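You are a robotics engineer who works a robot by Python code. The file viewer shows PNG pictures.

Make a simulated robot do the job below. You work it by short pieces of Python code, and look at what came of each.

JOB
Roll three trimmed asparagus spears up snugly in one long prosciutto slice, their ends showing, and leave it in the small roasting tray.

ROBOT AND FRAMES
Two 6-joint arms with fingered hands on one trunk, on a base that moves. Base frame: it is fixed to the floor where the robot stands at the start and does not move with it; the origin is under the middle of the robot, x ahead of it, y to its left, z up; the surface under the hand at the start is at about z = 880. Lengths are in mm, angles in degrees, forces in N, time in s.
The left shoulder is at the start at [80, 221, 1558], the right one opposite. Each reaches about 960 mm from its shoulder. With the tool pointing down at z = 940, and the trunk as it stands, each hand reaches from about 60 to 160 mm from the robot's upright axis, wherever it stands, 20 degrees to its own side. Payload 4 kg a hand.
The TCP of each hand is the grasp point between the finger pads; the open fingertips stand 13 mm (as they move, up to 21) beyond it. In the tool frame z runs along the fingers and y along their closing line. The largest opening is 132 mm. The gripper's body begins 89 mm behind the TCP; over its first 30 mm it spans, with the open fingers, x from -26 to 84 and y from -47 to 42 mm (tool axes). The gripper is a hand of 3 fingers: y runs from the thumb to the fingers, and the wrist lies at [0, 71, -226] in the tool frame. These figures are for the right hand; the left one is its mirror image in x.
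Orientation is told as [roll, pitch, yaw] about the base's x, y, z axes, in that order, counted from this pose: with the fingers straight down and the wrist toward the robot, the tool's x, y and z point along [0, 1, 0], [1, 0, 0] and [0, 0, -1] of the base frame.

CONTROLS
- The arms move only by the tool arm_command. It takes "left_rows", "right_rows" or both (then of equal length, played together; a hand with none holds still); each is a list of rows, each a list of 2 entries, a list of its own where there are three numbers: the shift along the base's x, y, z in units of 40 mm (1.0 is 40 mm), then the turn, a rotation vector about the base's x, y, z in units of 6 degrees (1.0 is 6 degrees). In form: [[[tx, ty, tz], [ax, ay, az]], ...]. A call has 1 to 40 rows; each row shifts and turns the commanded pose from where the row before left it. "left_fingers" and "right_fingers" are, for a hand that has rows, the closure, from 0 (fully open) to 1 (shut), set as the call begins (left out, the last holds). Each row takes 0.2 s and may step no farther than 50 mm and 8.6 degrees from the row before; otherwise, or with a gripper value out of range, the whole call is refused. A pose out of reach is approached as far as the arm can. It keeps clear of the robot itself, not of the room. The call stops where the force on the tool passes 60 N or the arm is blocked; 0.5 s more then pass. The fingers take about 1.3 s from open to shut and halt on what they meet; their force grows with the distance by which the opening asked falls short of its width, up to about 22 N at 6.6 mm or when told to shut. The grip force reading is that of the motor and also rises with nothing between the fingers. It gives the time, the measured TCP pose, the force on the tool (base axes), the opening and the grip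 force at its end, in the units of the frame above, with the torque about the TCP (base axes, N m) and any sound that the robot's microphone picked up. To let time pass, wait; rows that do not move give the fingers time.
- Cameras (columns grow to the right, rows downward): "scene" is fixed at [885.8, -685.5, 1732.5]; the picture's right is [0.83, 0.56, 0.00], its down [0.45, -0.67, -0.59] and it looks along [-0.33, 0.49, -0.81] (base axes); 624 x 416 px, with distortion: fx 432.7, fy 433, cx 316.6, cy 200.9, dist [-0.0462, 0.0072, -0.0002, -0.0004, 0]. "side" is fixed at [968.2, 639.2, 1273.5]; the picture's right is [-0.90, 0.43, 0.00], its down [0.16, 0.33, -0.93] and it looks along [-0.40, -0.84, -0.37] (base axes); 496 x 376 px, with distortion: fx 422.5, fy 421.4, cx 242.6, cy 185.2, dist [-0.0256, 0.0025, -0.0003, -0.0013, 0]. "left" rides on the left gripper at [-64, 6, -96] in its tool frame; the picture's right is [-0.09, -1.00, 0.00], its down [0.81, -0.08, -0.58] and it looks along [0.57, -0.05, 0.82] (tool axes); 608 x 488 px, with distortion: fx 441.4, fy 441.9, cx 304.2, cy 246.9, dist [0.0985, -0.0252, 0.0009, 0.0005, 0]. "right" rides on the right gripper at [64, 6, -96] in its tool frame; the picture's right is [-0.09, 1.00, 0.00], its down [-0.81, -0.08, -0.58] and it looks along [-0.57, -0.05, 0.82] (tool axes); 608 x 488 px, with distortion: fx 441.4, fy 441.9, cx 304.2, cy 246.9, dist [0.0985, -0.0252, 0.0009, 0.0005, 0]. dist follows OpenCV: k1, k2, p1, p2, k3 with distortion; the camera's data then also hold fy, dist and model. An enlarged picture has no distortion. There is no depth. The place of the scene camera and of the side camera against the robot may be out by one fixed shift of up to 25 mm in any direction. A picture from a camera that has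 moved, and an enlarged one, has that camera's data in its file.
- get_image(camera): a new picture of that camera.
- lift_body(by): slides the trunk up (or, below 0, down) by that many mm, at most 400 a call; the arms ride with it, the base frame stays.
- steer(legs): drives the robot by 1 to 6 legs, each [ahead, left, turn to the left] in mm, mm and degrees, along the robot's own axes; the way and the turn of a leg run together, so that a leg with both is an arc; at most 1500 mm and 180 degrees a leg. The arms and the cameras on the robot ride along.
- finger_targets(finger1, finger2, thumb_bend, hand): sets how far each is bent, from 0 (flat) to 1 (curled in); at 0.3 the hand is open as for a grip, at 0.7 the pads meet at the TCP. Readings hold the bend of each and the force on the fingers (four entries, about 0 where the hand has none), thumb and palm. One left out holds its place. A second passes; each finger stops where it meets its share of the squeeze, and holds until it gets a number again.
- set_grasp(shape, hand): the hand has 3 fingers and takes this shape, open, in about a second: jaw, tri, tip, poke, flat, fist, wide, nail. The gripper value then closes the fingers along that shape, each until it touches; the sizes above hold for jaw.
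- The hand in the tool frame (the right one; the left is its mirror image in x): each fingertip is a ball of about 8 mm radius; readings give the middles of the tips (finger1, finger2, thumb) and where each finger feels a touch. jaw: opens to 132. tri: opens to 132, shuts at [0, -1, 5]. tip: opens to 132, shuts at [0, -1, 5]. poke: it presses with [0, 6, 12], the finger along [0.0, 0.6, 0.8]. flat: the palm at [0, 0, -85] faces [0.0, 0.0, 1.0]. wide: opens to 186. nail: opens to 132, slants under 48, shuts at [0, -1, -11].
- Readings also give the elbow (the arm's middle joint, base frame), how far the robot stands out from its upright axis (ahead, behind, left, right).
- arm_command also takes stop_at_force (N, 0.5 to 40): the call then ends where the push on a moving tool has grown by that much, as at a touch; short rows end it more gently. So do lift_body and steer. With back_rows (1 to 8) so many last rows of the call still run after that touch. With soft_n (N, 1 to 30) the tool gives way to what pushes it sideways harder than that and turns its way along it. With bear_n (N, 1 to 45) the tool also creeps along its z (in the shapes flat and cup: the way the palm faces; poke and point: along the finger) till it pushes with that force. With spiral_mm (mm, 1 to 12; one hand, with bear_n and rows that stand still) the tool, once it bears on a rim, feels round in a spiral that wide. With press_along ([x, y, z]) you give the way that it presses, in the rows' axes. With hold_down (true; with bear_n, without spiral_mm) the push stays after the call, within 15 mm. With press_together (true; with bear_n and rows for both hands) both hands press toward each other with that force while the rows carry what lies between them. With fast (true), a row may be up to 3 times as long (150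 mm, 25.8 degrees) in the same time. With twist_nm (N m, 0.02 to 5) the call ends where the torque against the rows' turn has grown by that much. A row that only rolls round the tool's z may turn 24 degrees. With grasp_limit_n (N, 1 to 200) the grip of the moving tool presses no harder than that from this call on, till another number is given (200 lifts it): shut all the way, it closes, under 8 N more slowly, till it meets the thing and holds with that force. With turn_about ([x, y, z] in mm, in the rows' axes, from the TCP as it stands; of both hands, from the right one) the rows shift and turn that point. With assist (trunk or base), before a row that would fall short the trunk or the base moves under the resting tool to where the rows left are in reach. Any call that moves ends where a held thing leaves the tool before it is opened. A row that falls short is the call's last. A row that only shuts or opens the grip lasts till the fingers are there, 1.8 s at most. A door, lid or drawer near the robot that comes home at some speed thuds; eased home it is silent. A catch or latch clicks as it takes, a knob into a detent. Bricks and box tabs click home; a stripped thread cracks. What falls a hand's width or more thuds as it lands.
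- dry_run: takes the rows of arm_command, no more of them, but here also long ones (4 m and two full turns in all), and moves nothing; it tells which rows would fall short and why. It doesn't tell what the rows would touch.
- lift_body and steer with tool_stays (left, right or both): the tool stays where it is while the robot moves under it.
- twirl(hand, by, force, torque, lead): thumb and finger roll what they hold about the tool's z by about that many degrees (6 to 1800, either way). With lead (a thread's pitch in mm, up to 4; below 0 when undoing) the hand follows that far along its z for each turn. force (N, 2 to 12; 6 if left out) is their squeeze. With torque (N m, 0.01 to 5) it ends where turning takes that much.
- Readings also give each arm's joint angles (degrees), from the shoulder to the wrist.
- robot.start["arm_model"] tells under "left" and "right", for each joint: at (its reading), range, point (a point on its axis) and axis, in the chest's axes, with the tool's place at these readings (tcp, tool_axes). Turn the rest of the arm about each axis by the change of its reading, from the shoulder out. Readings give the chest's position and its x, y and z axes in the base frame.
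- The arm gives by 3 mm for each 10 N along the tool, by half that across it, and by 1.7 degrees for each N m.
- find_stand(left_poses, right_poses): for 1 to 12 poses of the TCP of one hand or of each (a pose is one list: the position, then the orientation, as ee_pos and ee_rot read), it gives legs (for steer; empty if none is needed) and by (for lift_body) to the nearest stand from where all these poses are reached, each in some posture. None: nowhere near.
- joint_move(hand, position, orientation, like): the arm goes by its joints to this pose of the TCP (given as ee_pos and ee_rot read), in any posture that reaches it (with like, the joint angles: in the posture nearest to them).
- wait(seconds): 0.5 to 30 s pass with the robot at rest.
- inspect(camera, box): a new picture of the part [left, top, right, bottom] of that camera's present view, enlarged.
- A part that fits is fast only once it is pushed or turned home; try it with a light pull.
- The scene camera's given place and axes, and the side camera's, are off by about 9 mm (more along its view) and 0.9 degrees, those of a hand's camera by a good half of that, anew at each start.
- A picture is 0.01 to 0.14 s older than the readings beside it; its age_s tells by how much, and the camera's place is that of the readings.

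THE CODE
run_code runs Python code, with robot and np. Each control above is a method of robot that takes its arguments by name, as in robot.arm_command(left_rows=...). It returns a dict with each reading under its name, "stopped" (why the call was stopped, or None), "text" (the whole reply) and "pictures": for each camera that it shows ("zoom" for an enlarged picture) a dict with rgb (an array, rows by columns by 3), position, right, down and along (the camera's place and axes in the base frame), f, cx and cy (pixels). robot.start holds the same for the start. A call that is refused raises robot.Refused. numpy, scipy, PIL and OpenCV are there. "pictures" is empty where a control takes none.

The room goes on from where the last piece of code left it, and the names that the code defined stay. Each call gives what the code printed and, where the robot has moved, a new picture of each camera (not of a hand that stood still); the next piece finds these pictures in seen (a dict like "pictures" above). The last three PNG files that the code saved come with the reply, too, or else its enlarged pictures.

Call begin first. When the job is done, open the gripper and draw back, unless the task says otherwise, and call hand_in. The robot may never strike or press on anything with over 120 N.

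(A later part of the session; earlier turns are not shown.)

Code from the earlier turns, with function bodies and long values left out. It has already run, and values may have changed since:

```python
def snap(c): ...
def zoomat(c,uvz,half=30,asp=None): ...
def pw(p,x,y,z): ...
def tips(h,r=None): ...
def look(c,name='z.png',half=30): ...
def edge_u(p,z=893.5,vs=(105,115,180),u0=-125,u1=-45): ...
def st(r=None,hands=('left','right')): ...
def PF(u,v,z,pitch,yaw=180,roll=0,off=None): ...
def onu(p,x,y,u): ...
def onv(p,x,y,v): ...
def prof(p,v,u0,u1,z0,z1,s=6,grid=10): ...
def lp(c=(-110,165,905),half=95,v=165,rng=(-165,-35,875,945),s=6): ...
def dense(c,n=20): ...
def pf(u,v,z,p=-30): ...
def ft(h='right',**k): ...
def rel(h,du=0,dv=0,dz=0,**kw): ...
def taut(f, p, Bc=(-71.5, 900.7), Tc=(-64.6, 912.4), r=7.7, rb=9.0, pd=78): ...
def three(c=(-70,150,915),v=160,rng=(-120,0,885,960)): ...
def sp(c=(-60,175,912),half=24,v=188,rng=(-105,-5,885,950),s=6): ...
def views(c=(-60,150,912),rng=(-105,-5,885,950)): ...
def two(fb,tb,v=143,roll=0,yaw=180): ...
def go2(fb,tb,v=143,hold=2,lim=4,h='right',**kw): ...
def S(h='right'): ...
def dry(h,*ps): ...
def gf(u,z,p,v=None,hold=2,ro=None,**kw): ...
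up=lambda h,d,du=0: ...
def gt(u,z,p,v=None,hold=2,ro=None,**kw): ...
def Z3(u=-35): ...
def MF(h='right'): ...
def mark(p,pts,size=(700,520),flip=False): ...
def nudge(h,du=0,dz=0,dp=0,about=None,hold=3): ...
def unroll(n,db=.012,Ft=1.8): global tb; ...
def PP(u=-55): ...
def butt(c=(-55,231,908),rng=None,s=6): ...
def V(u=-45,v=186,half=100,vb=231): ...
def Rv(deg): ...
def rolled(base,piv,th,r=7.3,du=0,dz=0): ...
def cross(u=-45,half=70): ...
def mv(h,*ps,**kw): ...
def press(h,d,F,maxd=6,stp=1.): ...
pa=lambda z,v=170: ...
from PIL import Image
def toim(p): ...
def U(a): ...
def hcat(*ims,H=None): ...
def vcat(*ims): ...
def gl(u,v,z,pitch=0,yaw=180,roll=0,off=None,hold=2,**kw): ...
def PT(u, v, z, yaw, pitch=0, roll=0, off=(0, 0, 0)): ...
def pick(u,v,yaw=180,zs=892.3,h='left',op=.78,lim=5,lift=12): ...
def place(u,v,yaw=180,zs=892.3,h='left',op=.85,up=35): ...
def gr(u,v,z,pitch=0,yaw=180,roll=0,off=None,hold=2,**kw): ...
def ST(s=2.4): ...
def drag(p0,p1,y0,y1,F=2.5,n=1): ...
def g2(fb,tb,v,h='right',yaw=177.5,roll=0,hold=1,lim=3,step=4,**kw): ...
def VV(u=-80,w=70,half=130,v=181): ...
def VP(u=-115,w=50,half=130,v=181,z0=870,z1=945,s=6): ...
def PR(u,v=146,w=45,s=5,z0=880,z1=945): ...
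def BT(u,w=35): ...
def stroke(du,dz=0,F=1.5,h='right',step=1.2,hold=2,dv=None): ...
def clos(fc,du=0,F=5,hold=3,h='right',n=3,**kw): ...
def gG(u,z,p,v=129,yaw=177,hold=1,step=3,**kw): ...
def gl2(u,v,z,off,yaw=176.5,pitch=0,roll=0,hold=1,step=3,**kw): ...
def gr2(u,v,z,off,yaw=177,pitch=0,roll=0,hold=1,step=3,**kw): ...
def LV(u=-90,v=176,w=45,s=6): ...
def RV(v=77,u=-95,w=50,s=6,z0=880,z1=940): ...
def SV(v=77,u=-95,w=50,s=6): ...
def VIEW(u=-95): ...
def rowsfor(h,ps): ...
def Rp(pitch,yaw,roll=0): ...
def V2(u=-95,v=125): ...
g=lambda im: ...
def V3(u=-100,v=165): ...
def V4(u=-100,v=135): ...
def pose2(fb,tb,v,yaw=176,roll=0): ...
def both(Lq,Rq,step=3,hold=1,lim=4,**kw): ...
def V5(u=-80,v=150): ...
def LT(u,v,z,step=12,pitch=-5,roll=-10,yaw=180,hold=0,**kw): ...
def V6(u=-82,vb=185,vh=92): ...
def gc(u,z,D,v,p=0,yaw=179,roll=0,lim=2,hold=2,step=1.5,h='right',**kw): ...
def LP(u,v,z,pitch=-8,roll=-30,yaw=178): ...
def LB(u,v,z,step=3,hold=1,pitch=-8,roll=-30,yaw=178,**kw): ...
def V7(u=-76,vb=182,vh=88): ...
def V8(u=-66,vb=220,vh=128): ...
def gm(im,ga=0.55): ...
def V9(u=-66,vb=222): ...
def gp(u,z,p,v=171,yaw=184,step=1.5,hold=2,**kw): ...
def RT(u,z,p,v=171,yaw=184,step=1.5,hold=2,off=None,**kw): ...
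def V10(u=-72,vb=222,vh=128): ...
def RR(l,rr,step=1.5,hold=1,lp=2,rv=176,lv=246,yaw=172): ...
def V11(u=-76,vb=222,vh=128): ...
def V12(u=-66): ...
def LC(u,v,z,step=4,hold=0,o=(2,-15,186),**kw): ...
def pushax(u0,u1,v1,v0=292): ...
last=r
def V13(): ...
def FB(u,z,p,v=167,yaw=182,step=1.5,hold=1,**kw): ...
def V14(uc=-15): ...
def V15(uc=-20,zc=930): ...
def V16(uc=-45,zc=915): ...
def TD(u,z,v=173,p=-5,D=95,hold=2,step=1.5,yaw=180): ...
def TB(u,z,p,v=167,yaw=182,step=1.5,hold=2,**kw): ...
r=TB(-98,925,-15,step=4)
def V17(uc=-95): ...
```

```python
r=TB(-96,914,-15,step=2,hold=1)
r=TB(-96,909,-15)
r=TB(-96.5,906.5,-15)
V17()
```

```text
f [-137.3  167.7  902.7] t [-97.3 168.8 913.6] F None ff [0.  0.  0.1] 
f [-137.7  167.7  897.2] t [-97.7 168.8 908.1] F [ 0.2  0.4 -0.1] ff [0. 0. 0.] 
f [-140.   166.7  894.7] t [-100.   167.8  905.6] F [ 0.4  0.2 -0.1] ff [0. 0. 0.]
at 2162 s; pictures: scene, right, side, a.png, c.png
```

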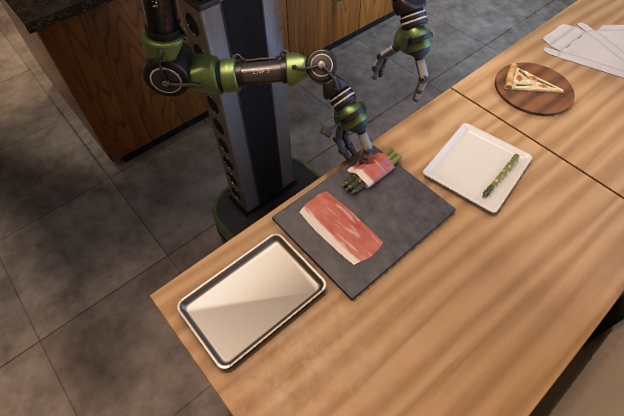

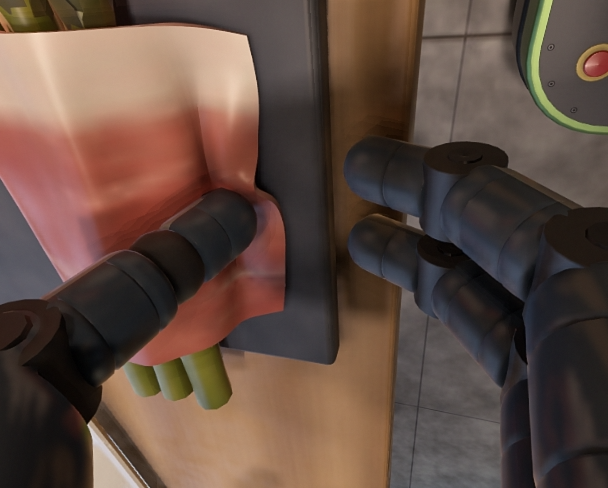

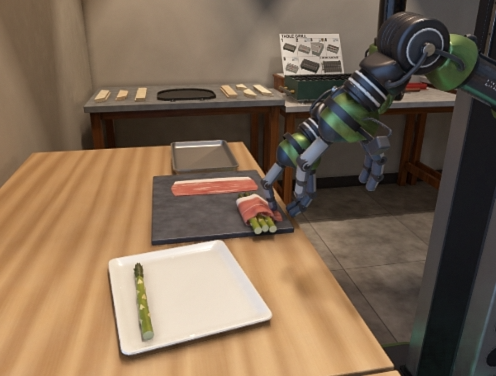

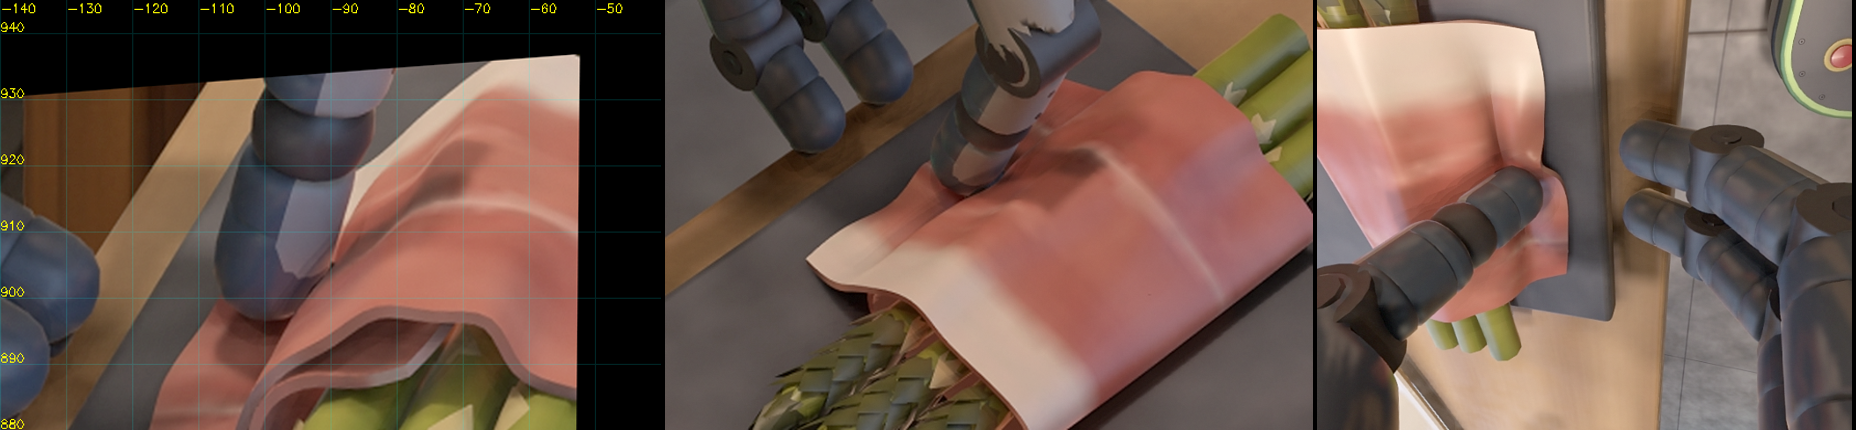

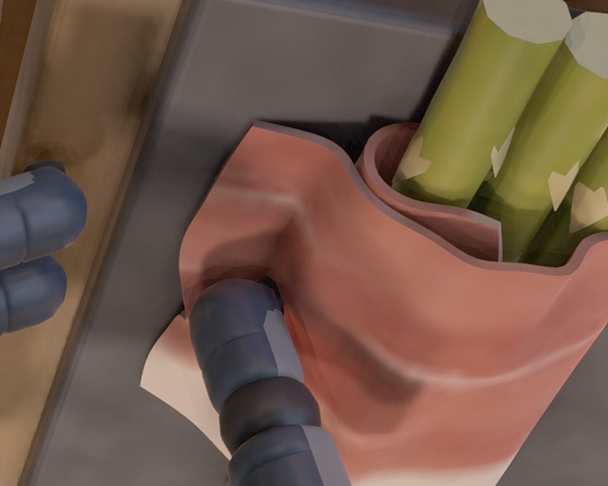

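```python
for z in (905,904,903):
    r=TB(-97,z,-15,step=1)
    if MF('right')[2]>1.0: break
zz=z
for u in (-101,-105,-109):
    r=TB(u,zz,-15,step=1)
V17(-100)
```

```text
f [-139.4  169.   893.1] t [-99.4 170.1 904. ] F [0.2 0.4 0.4] ff [0.  0.1 0.1] 
f [-138.2  166.6  891.7] t [-98.3 167.7 902.6] F [-0.1  0.1 -0.1] ff [0.1 0.1 0.1] 
f [-139.3  167.2  891. ] t [-99.3 168.3 901.9] F [-0.5  0.2  0.5] ff [0.  0.  0.1] 
f [-143.3  167.9  892.1] t [-103.3  169.   903.2] F [ 0.8 -0.1  2.1] ff [0.  0.1 0. ] 
f [-144.8  166.9  891.7] t [-104.9  168.   902.8] F [0.4 0.2 1.7] ff [0.  0.  0.1] 
f [-151.3  167.6  890.9] t [-111.4  168.7  902. ] F [0.9 0.1 1.6] ff [0. 0. 0.]
at 2169 s; pictures: scene, right, side, a.png, c.png
```

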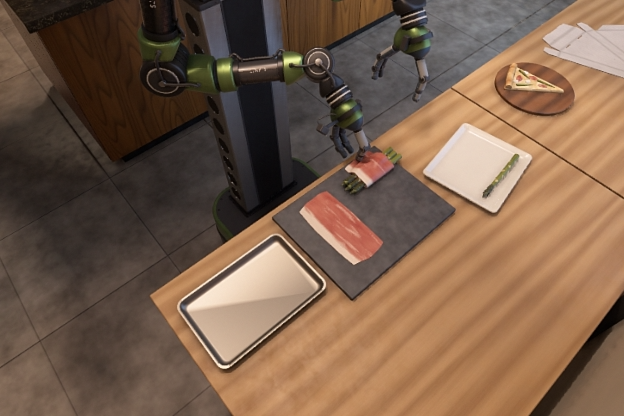

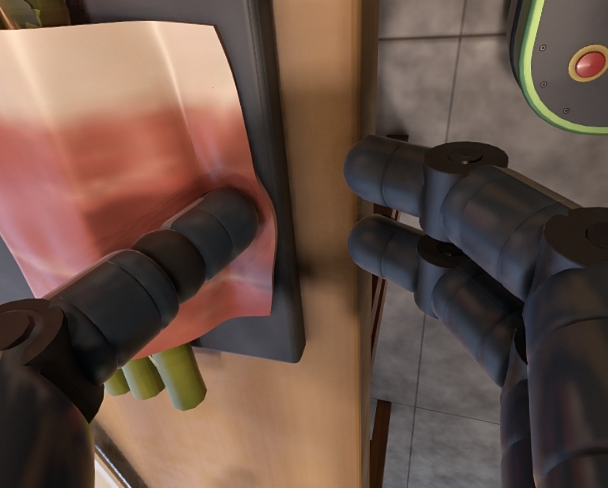

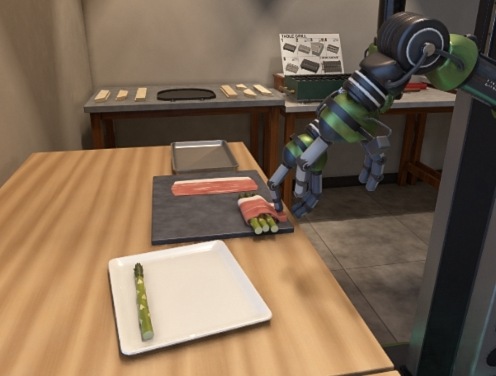

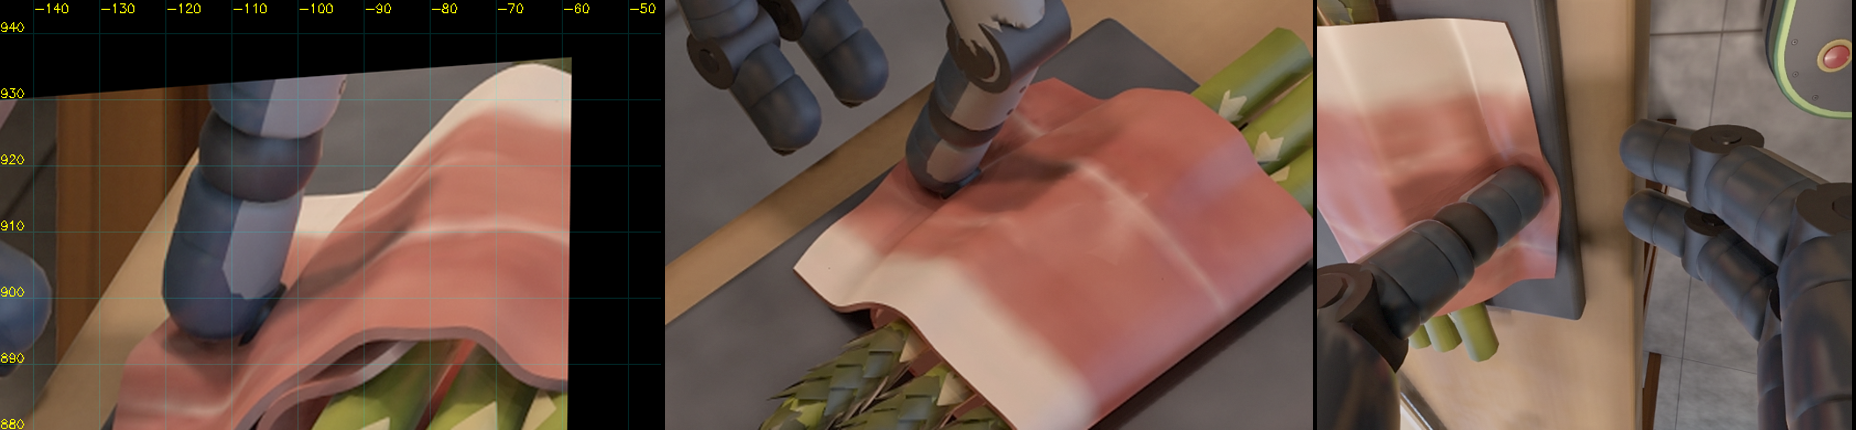

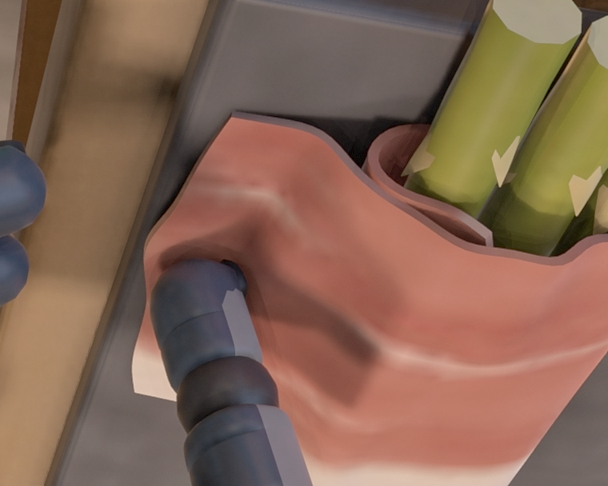

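```python
r=TB(-113.5,903,-15,step=1)
r=TB(-113,912,-15,step=1.5,hold=1)
V17(-100)
```

```text
f [-154.8  166.8  890.9] t [-114.9  168.   901.8] F [ 0.8 -0.   0.8] ff [0. 0. 0.] 
f [-154.9  165.7  900.8] t [-115.   167.6  913.2] F None ff [0.  0.1 0. ]
at 2173 s; pictures: scene, right, side, a.png, c.png
```

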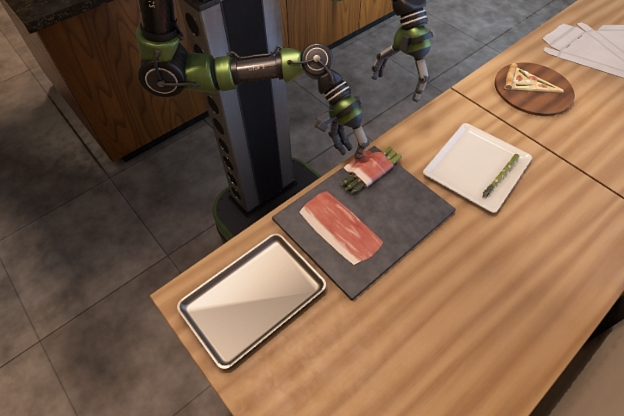

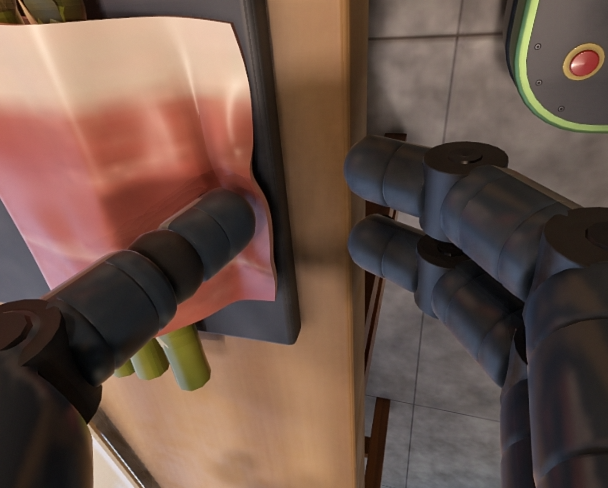

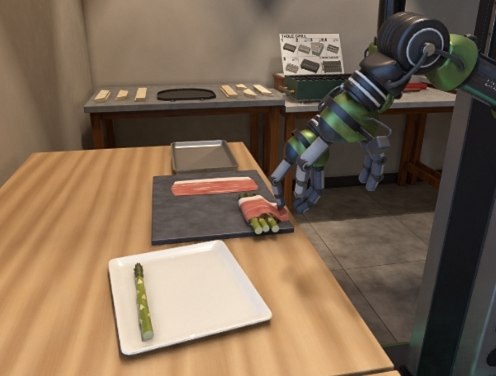

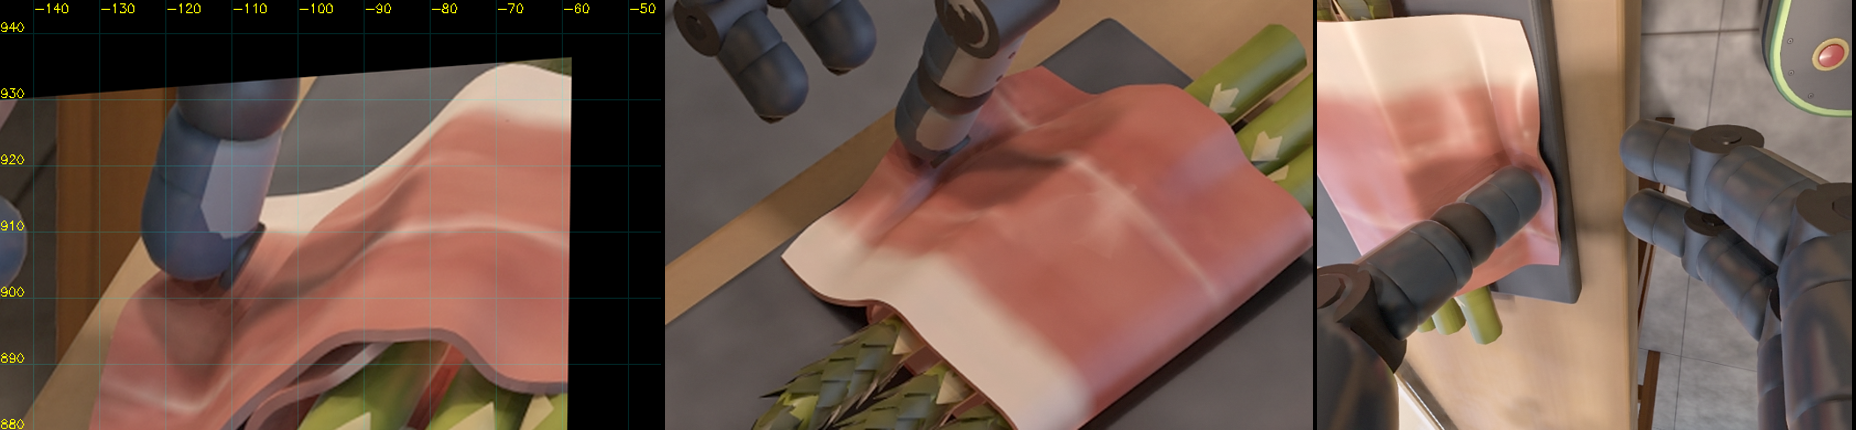

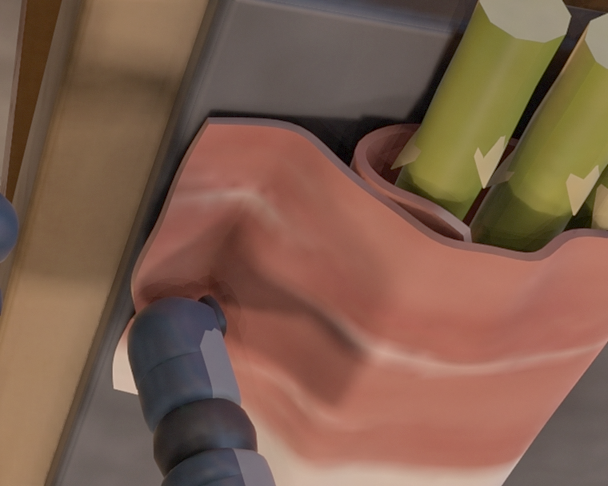

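```python
r=TB(-105,912,-10,v=166,step=1.5,hold=0)
r=TB(-105,904.5,-10,v=166,step=1.5)
r=g2((-135,900.5),(-105,904.5),166,yaw=182,hold=2,lim=8,step=1.5)
V17(-105)
```

```text
f [-147.8  165.3  902.5] t [-106.9  167.4  911.4] F None ff [0.  0.1 0. ] 
f [-147.1  165.7  894.4] t [-106.5  167.3  903. ] F [0.8 0.6 1.2] ff [0.  0.  0.1] 
f [-136.4  899.4] t [-107.1  903.3] v 168.9 p -8 F [-0.2 -0.2  0.6] ff [0.1 0.1 0.1]
at 2177 s; pictures: scene, right, side, a.png, c.png
```

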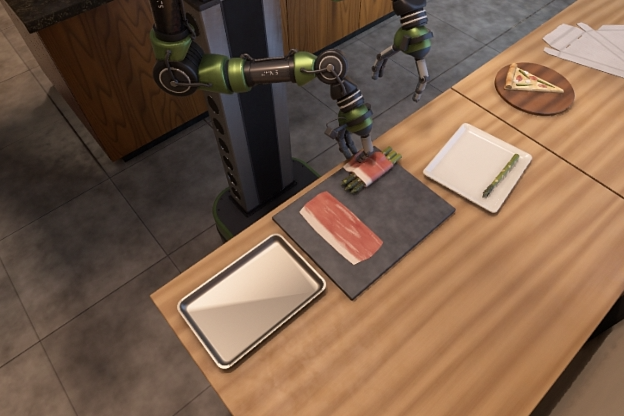

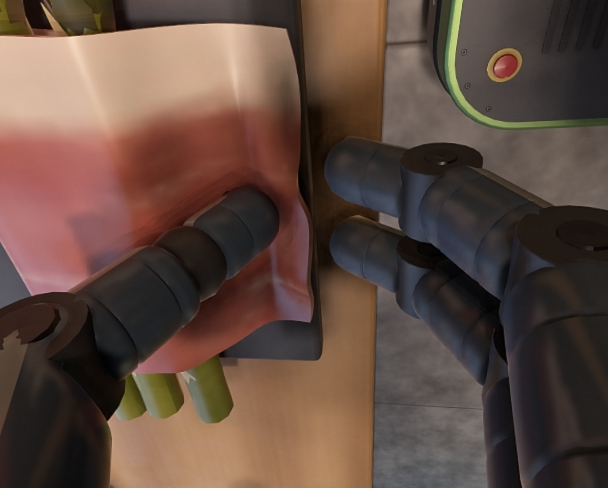

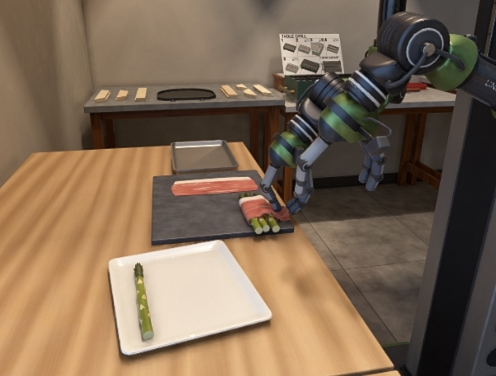

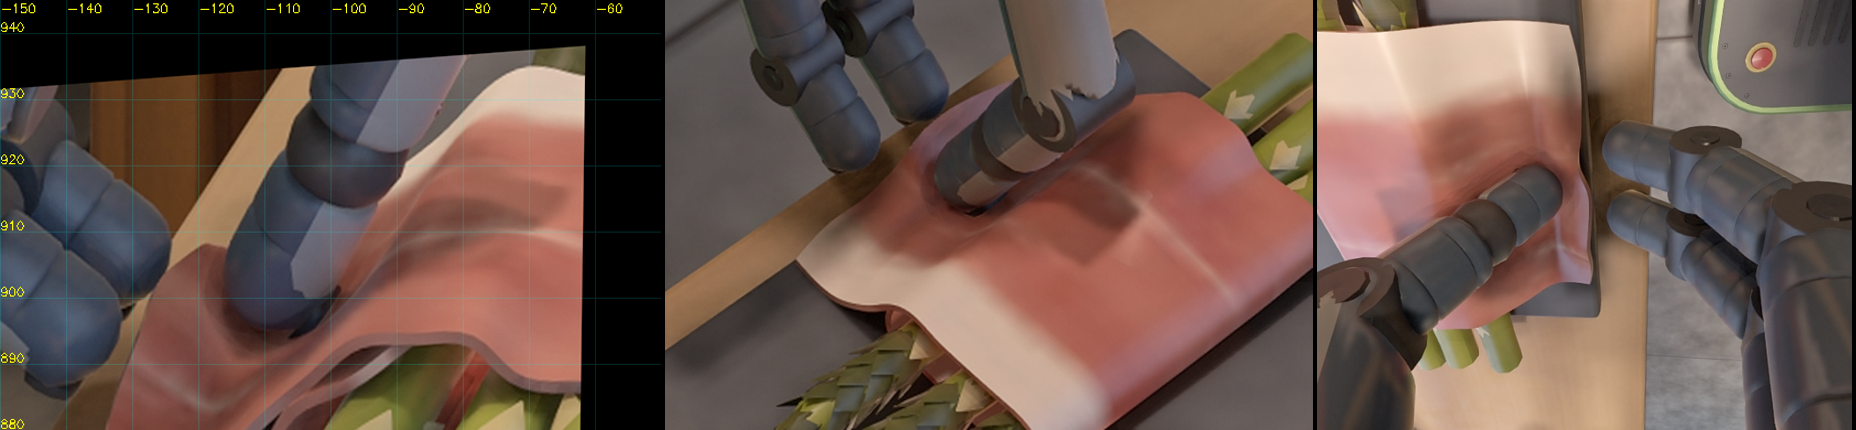

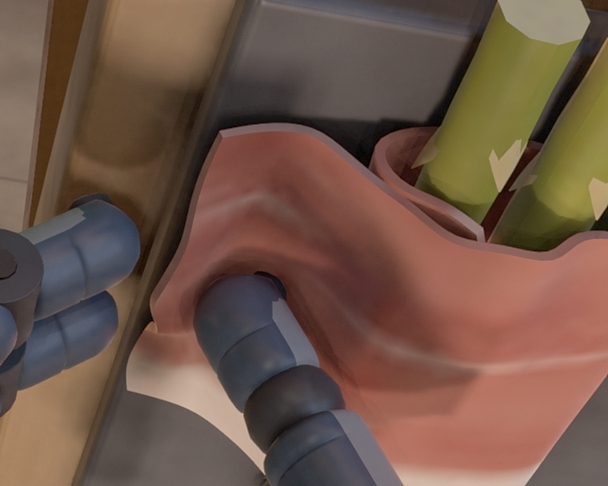

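```python
r=g2((-127,902.8),(-105,905),166,yaw=182,hold=2,lim=8,step=1.5)
r=gp(-113,905,-5,v=166,yaw=182,hold=3,fingers=1.0,grasp_limit_n=5)
print(last['right_fingertips'],last['right_width'])
V17(-105)
```

```text
f [-127.9  902.8] t [-112.9  906.1] v 166.8 p -6 F [ 0.2 -0.2 -0.1] ff [0.  0.1 0. ] 
f [-123.9  905.1] t [-110.2  908.2] v 167.8 D 14.0 F [-0.1 -0.2  0.1] g 5.2 
[[12.4, 8.4, 4.1], [-11.8, 7.1, 3.6], [0.1, -6.1, 1.9]] 2.5
at 2180 s; pictures: scene, right, side, a.png, c.png
```

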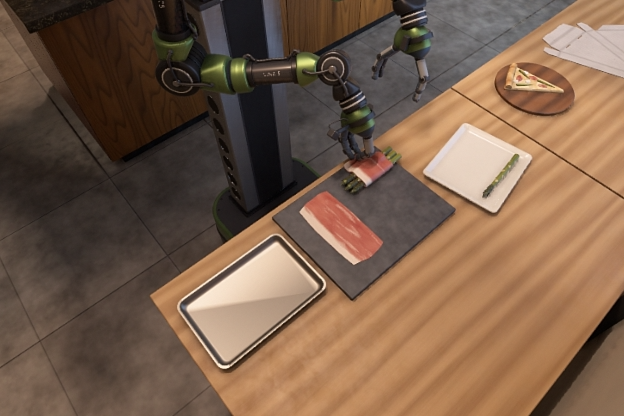

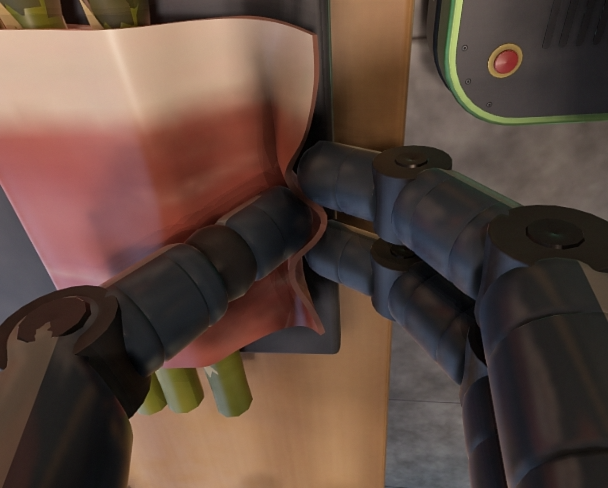

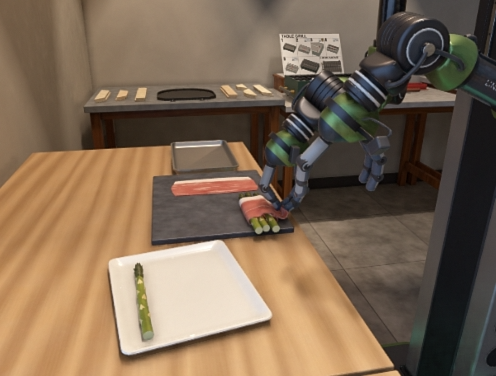

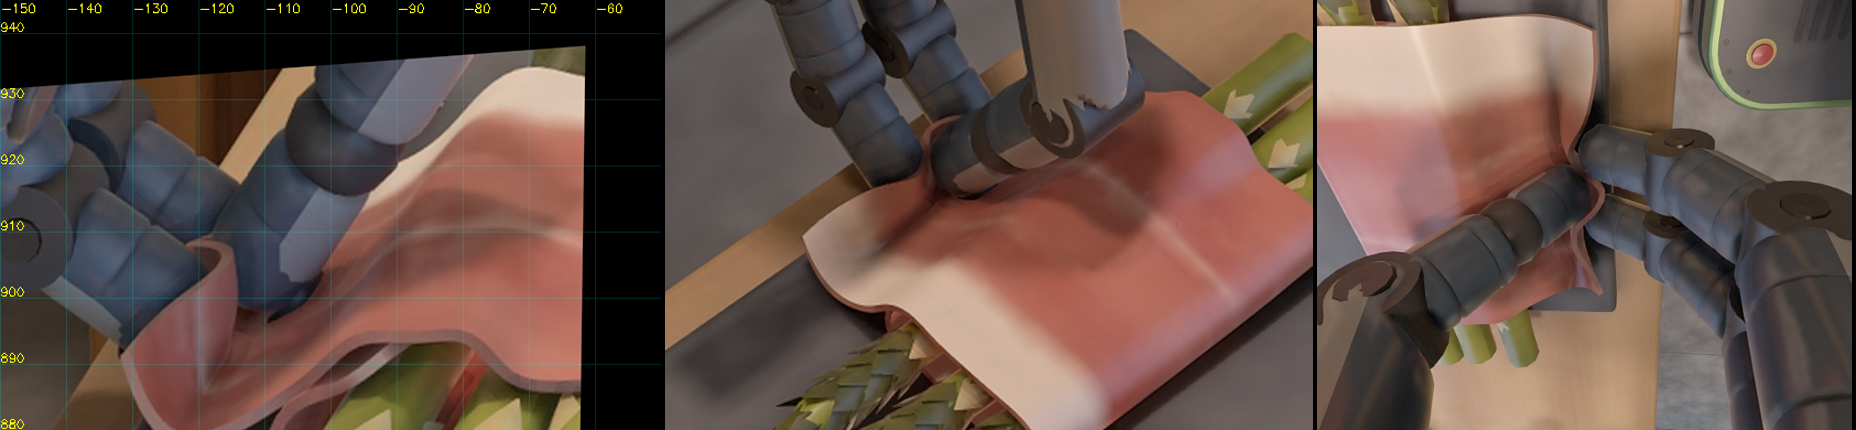

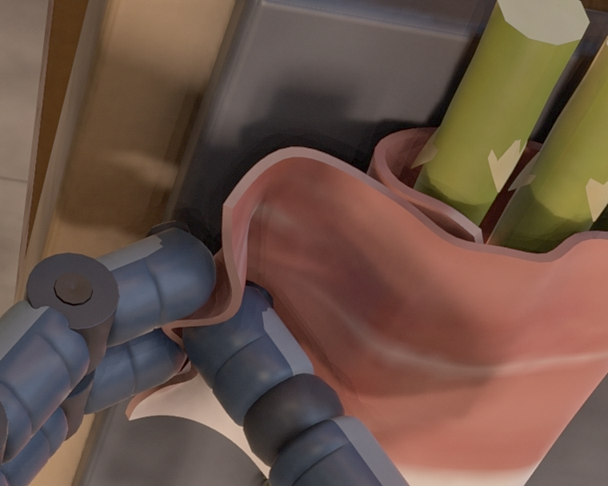

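```python
r=gp(-108,925,-10,v=166,yaw=182,step=2,hold=0)
r=gp(-92,950,-10,v=166,yaw=182,step=2,hold=0)
r=gp(-70,970,-5,v=166,yaw=182,step=2,hold=0)
r=gp(-48,980,0,v=166,yaw=182,step=2,hold=1)
def V18(uc=-70):
    b_=zoomat('side',(uc,232,912),26); c_=zoomat('scene',(uc,150,905),34)
    hcat(prof(b_,218,uc-50,uc+50,880,950,s=6),gm(c_['rgb'],.8),gm(snap('right')['rgb'],.7),H=420).save('a.png')
    Image.fromarray(gm(zoomat('left',(uc,190,900),90)['rgb'],.65)).save('c.png')
V18()
```

```text
f [-119.1  922.6] t [-105.8  926.8] v 167.3 D 14.0 F None g 4.6 
f [-101.9  948.9] t [-88.6 953.1] v 168.6 D 14.0 F None g 5.3 
f [-79.7 970.5] t [-66.1 973.6] v 168.0 D 14.0 F None g 5.0 
f [-57.9 980.7] t [-44.1 982.6] v 168.4 D 14.0 F None g 4.9
at 2193 s; pictures: scene, right, side, a.png, c.png
```

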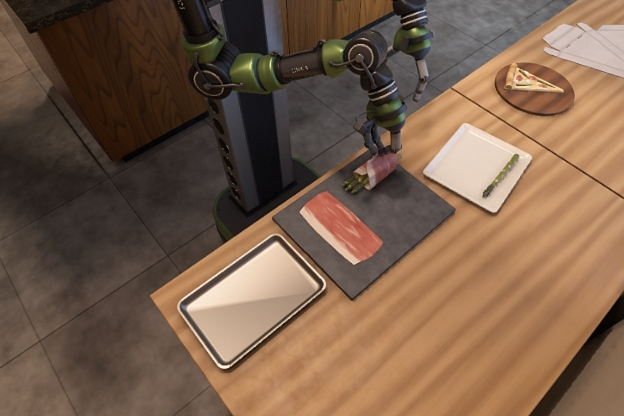

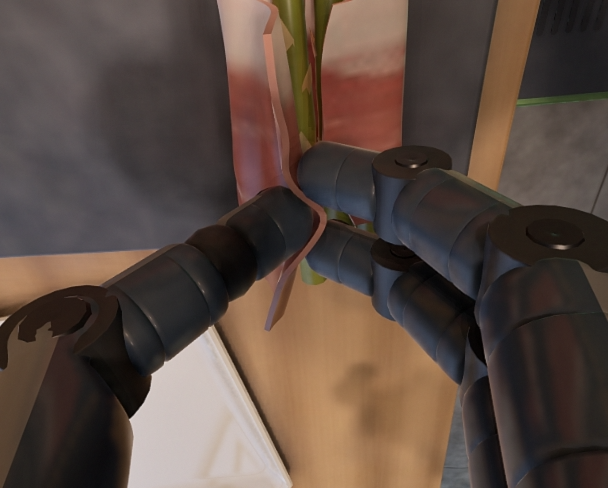

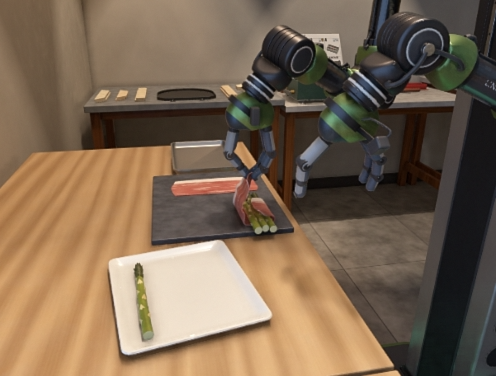

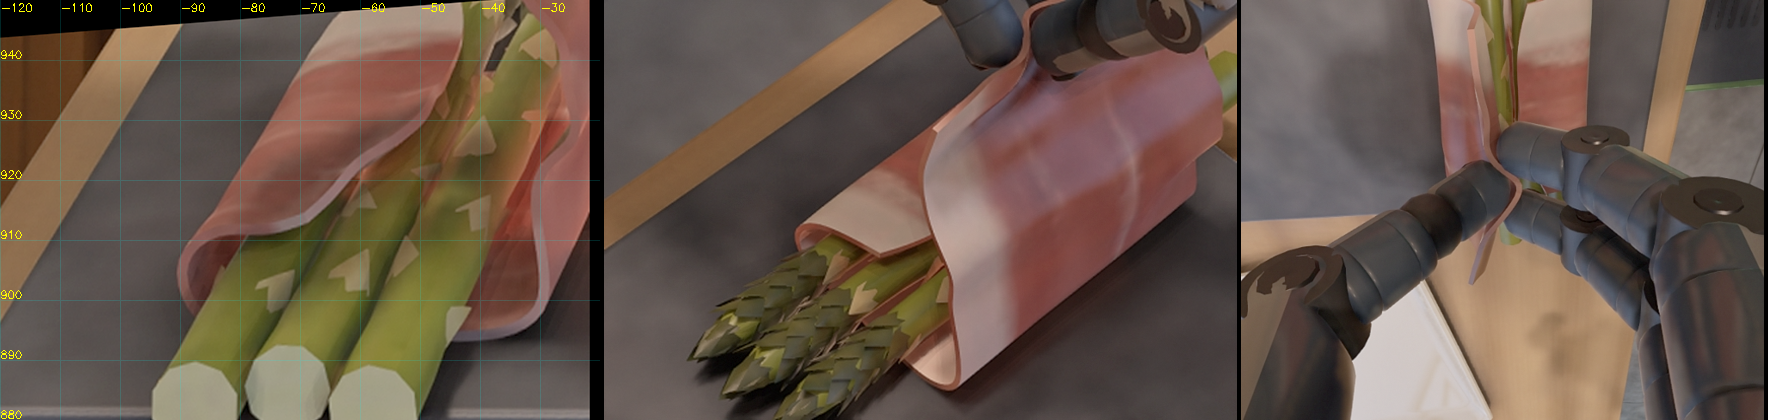

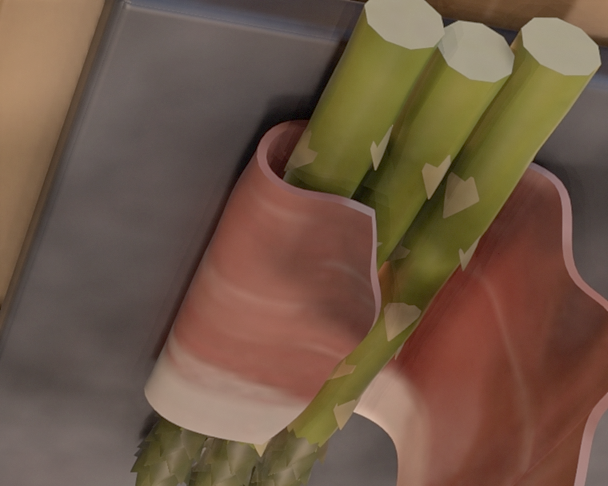

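```python
r=gp(-44,990,0,v=166,yaw=182,step=1.5,hold=2)
V18(-62)
```

```text
f [-52.9 990.3] t [-39.1 992.2] v 168.0 D 14.0 F [ 0.3 -0.1 -0.3] g 4.6
at 2195 s; pictures: scene, right, side, a.png, c.png
```

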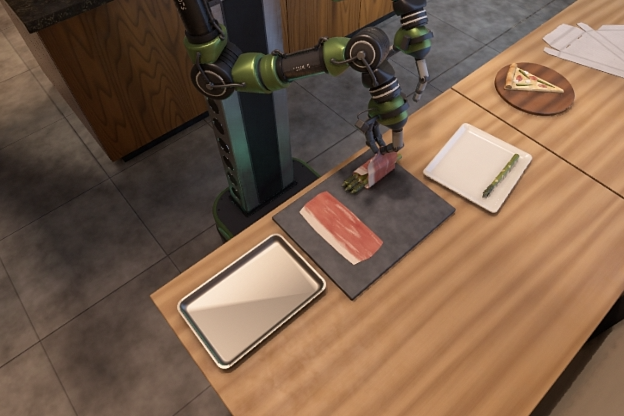

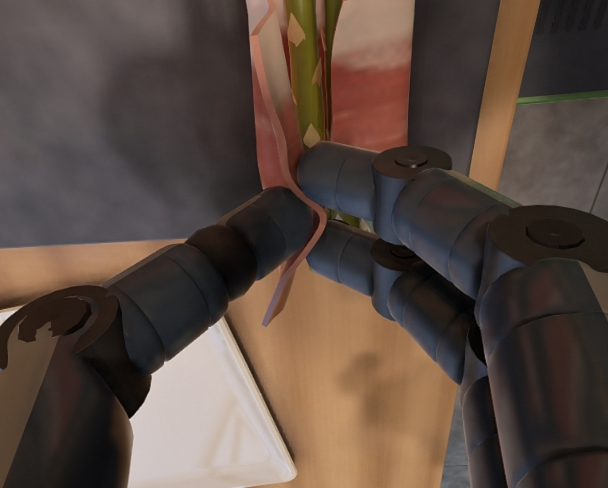

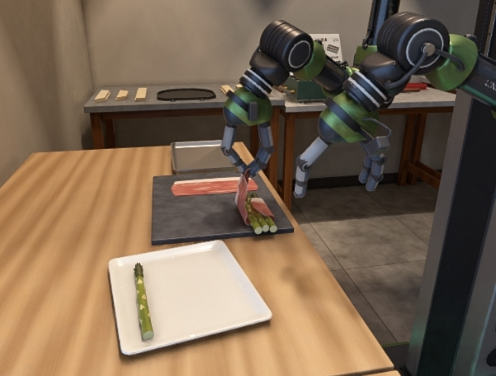

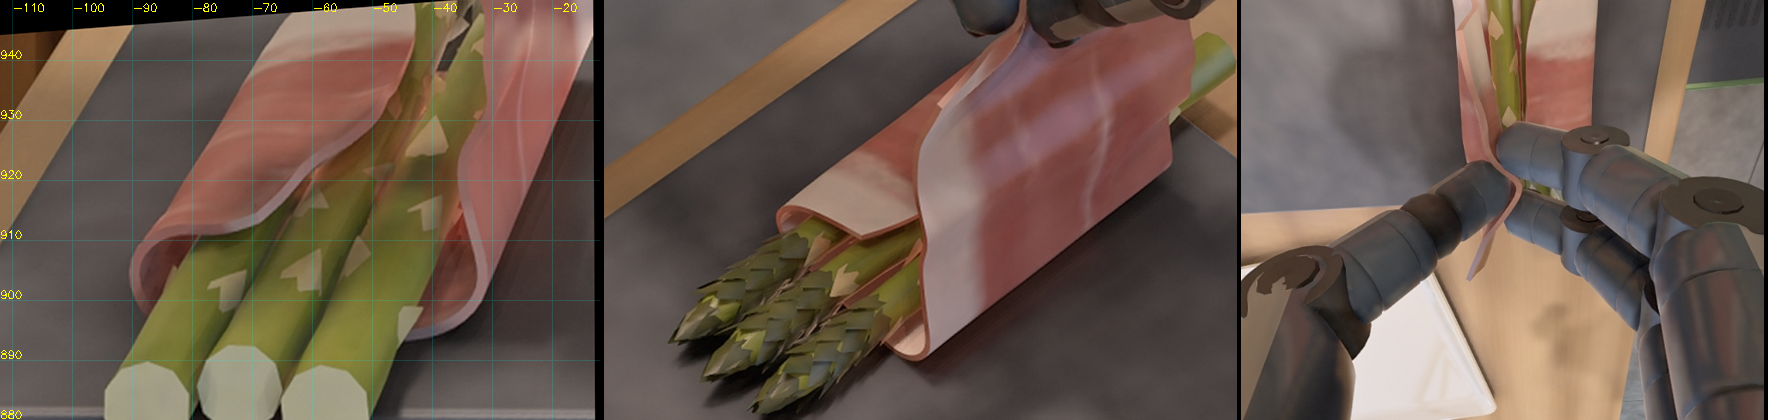

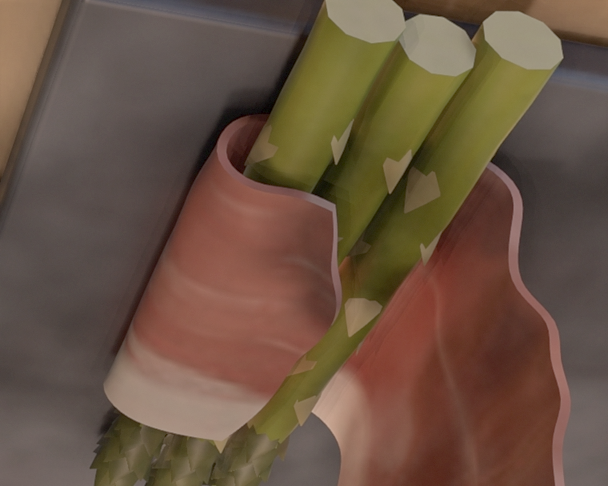

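```python
r=gp(-54,997,-3,v=166,yaw=182,step=1.2,hold=2)
V18(-62)
```

```text
f [-63.5 995.9] t [-49.8 998.6] v 167.1 D 14.0 F [-0.4 -0.2 -0.3] g 4.7
at 2197 s; pictures: scene, right, side, a.png, c.png
```

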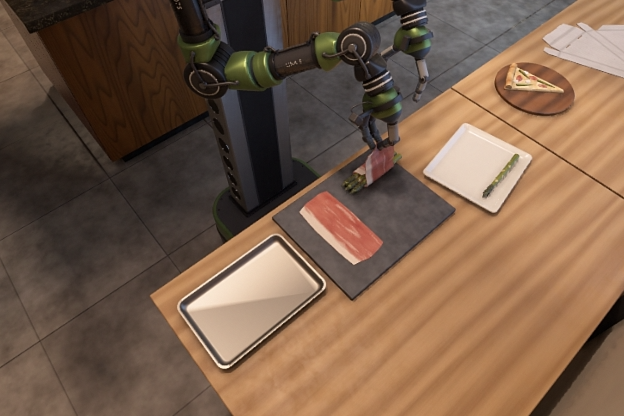

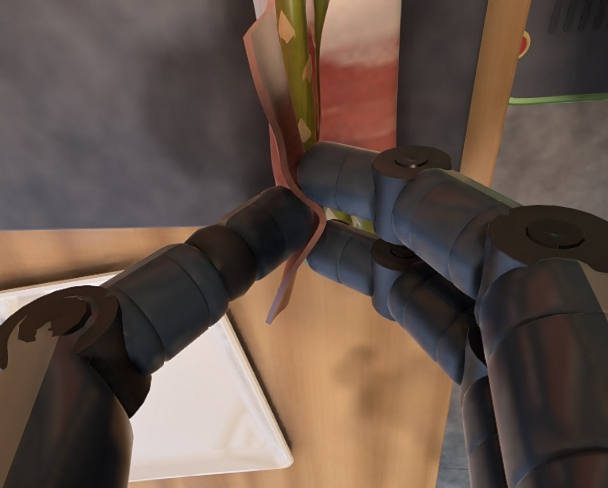

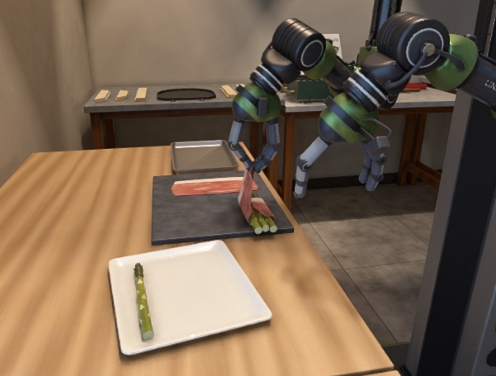

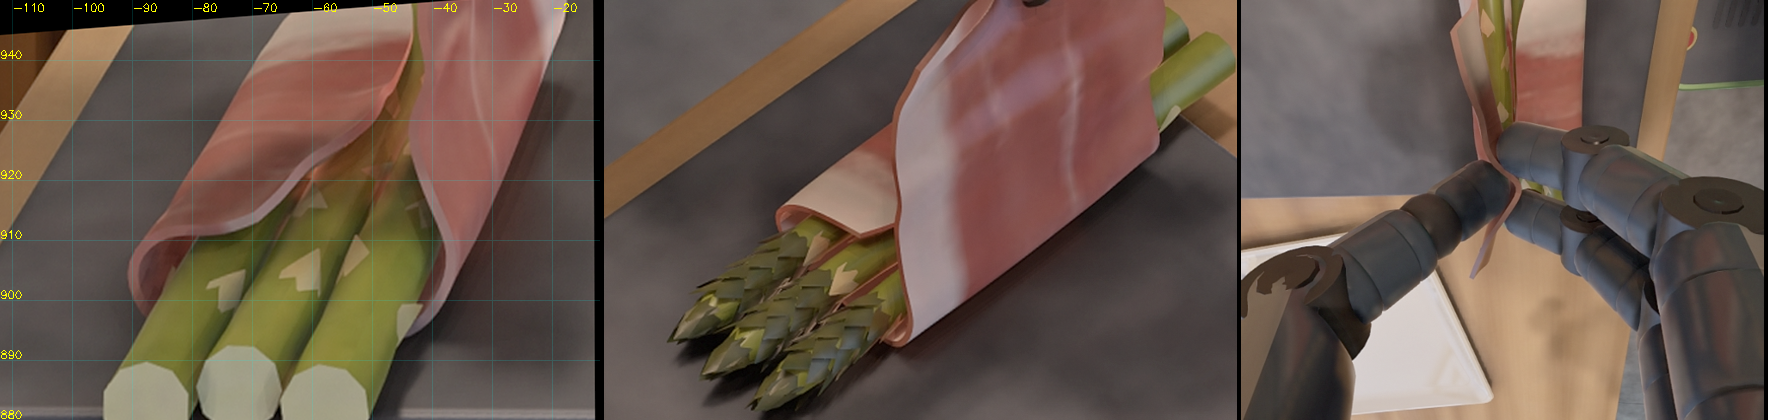

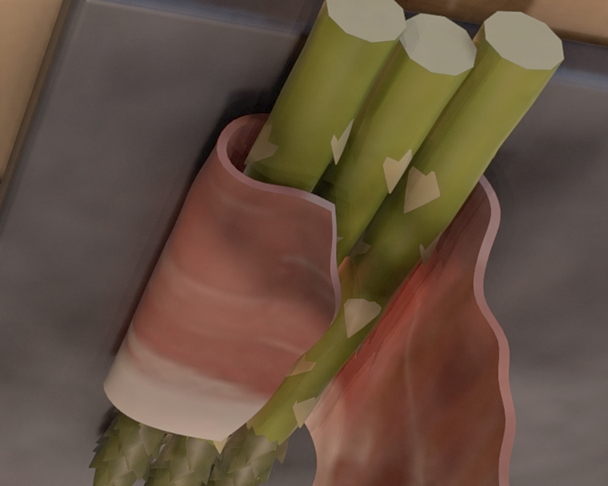

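```python
def swing(th,Ltot,Fc=(-50,901.5),p=None,hold=0,r0=8.5):
    t=np.radians(th);p=-min(th/2,35) if p is None else p
    al=np.radians(max(th+p,0));L=Ltot-r0*t-9*(al-np.sin(al))
    T=np.array(Fc)+r0*np.array([np.cos(t),np.sin(t)]);G=T+L*np.array([-np.sin(t),np.cos(t)])
    print(th,'target',G.round(1))
    return gp(G[0]+2.6,G[1]-0.3,p,v=166,yaw=182,step=1.8,hold=hold)
swing(22,98.5);swing(36,98.5);swing(50,98.5,hold=2)
V18(-66)
```

```text
22 target [-77.8 993. ]
f [-84.9 992.2] t [-71.7 996.7] v 167.0 D 14.0 F None g 5.2 
36 target [-97.9 981.8]
f [-104.5  979.7] t [-91.9 985.8] v 169.0 D 14.0 F None g 5.2 
50 target [-114.2  966.5]
f [-121.6  963.1] t [-109.9  970.8] v 167.2 D 14.0 F [-0.1 -0.1 -0.1] g 5.1
at 2208 s; pictures: scene, right, side, a.png, c.png
```

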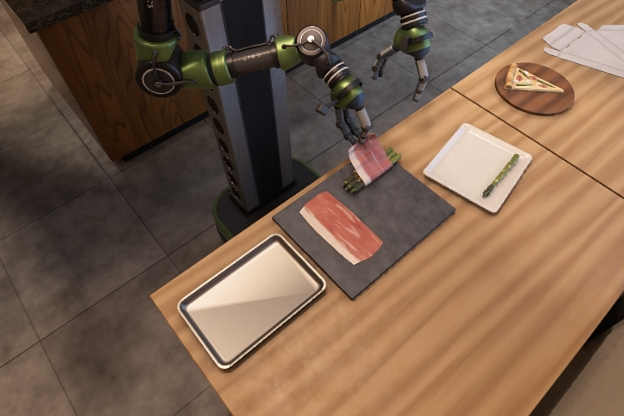

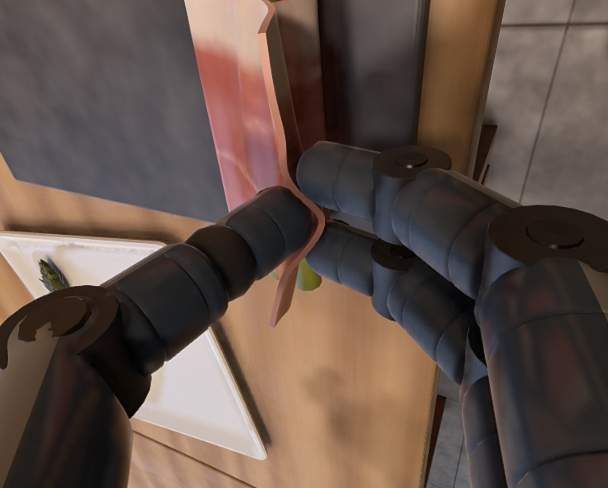

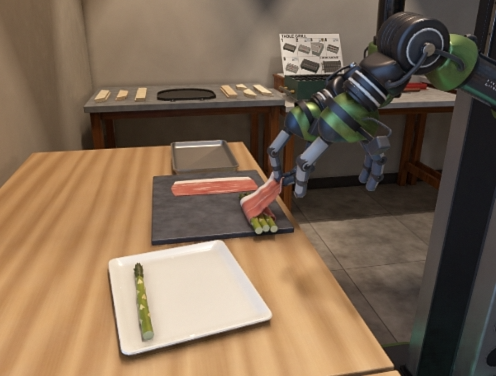

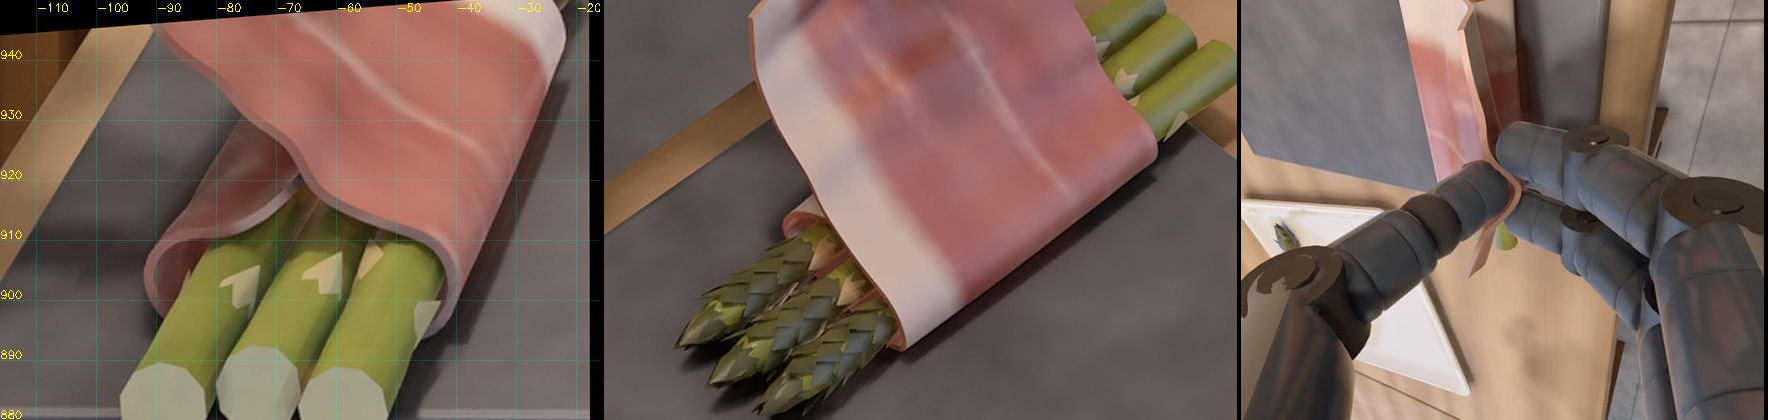

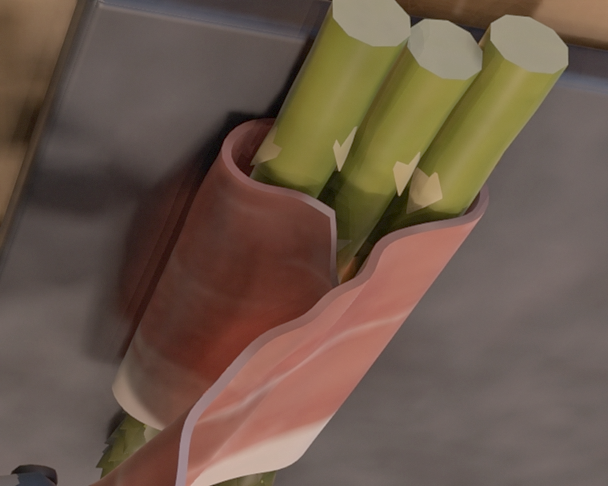

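```python
swing(62,97,p=-28);swing(74,96.5,p=-30,hold=2)
V18(-72)
```

```text
62 target [-123.3  950.1]
f [-129.5  947.7] t [-118.4  954.5] v 167.7 D 13.1 F None g 5.1 
74 target [-129.2  933.1]
f [-134.7  930. ] t [-123.8  937.2] v 166.7 D 13.1 F [ 0.1 -0.3  0. ] g 4.9
at 2216 s; pictures: scene, right, side, a.png, c.png
```

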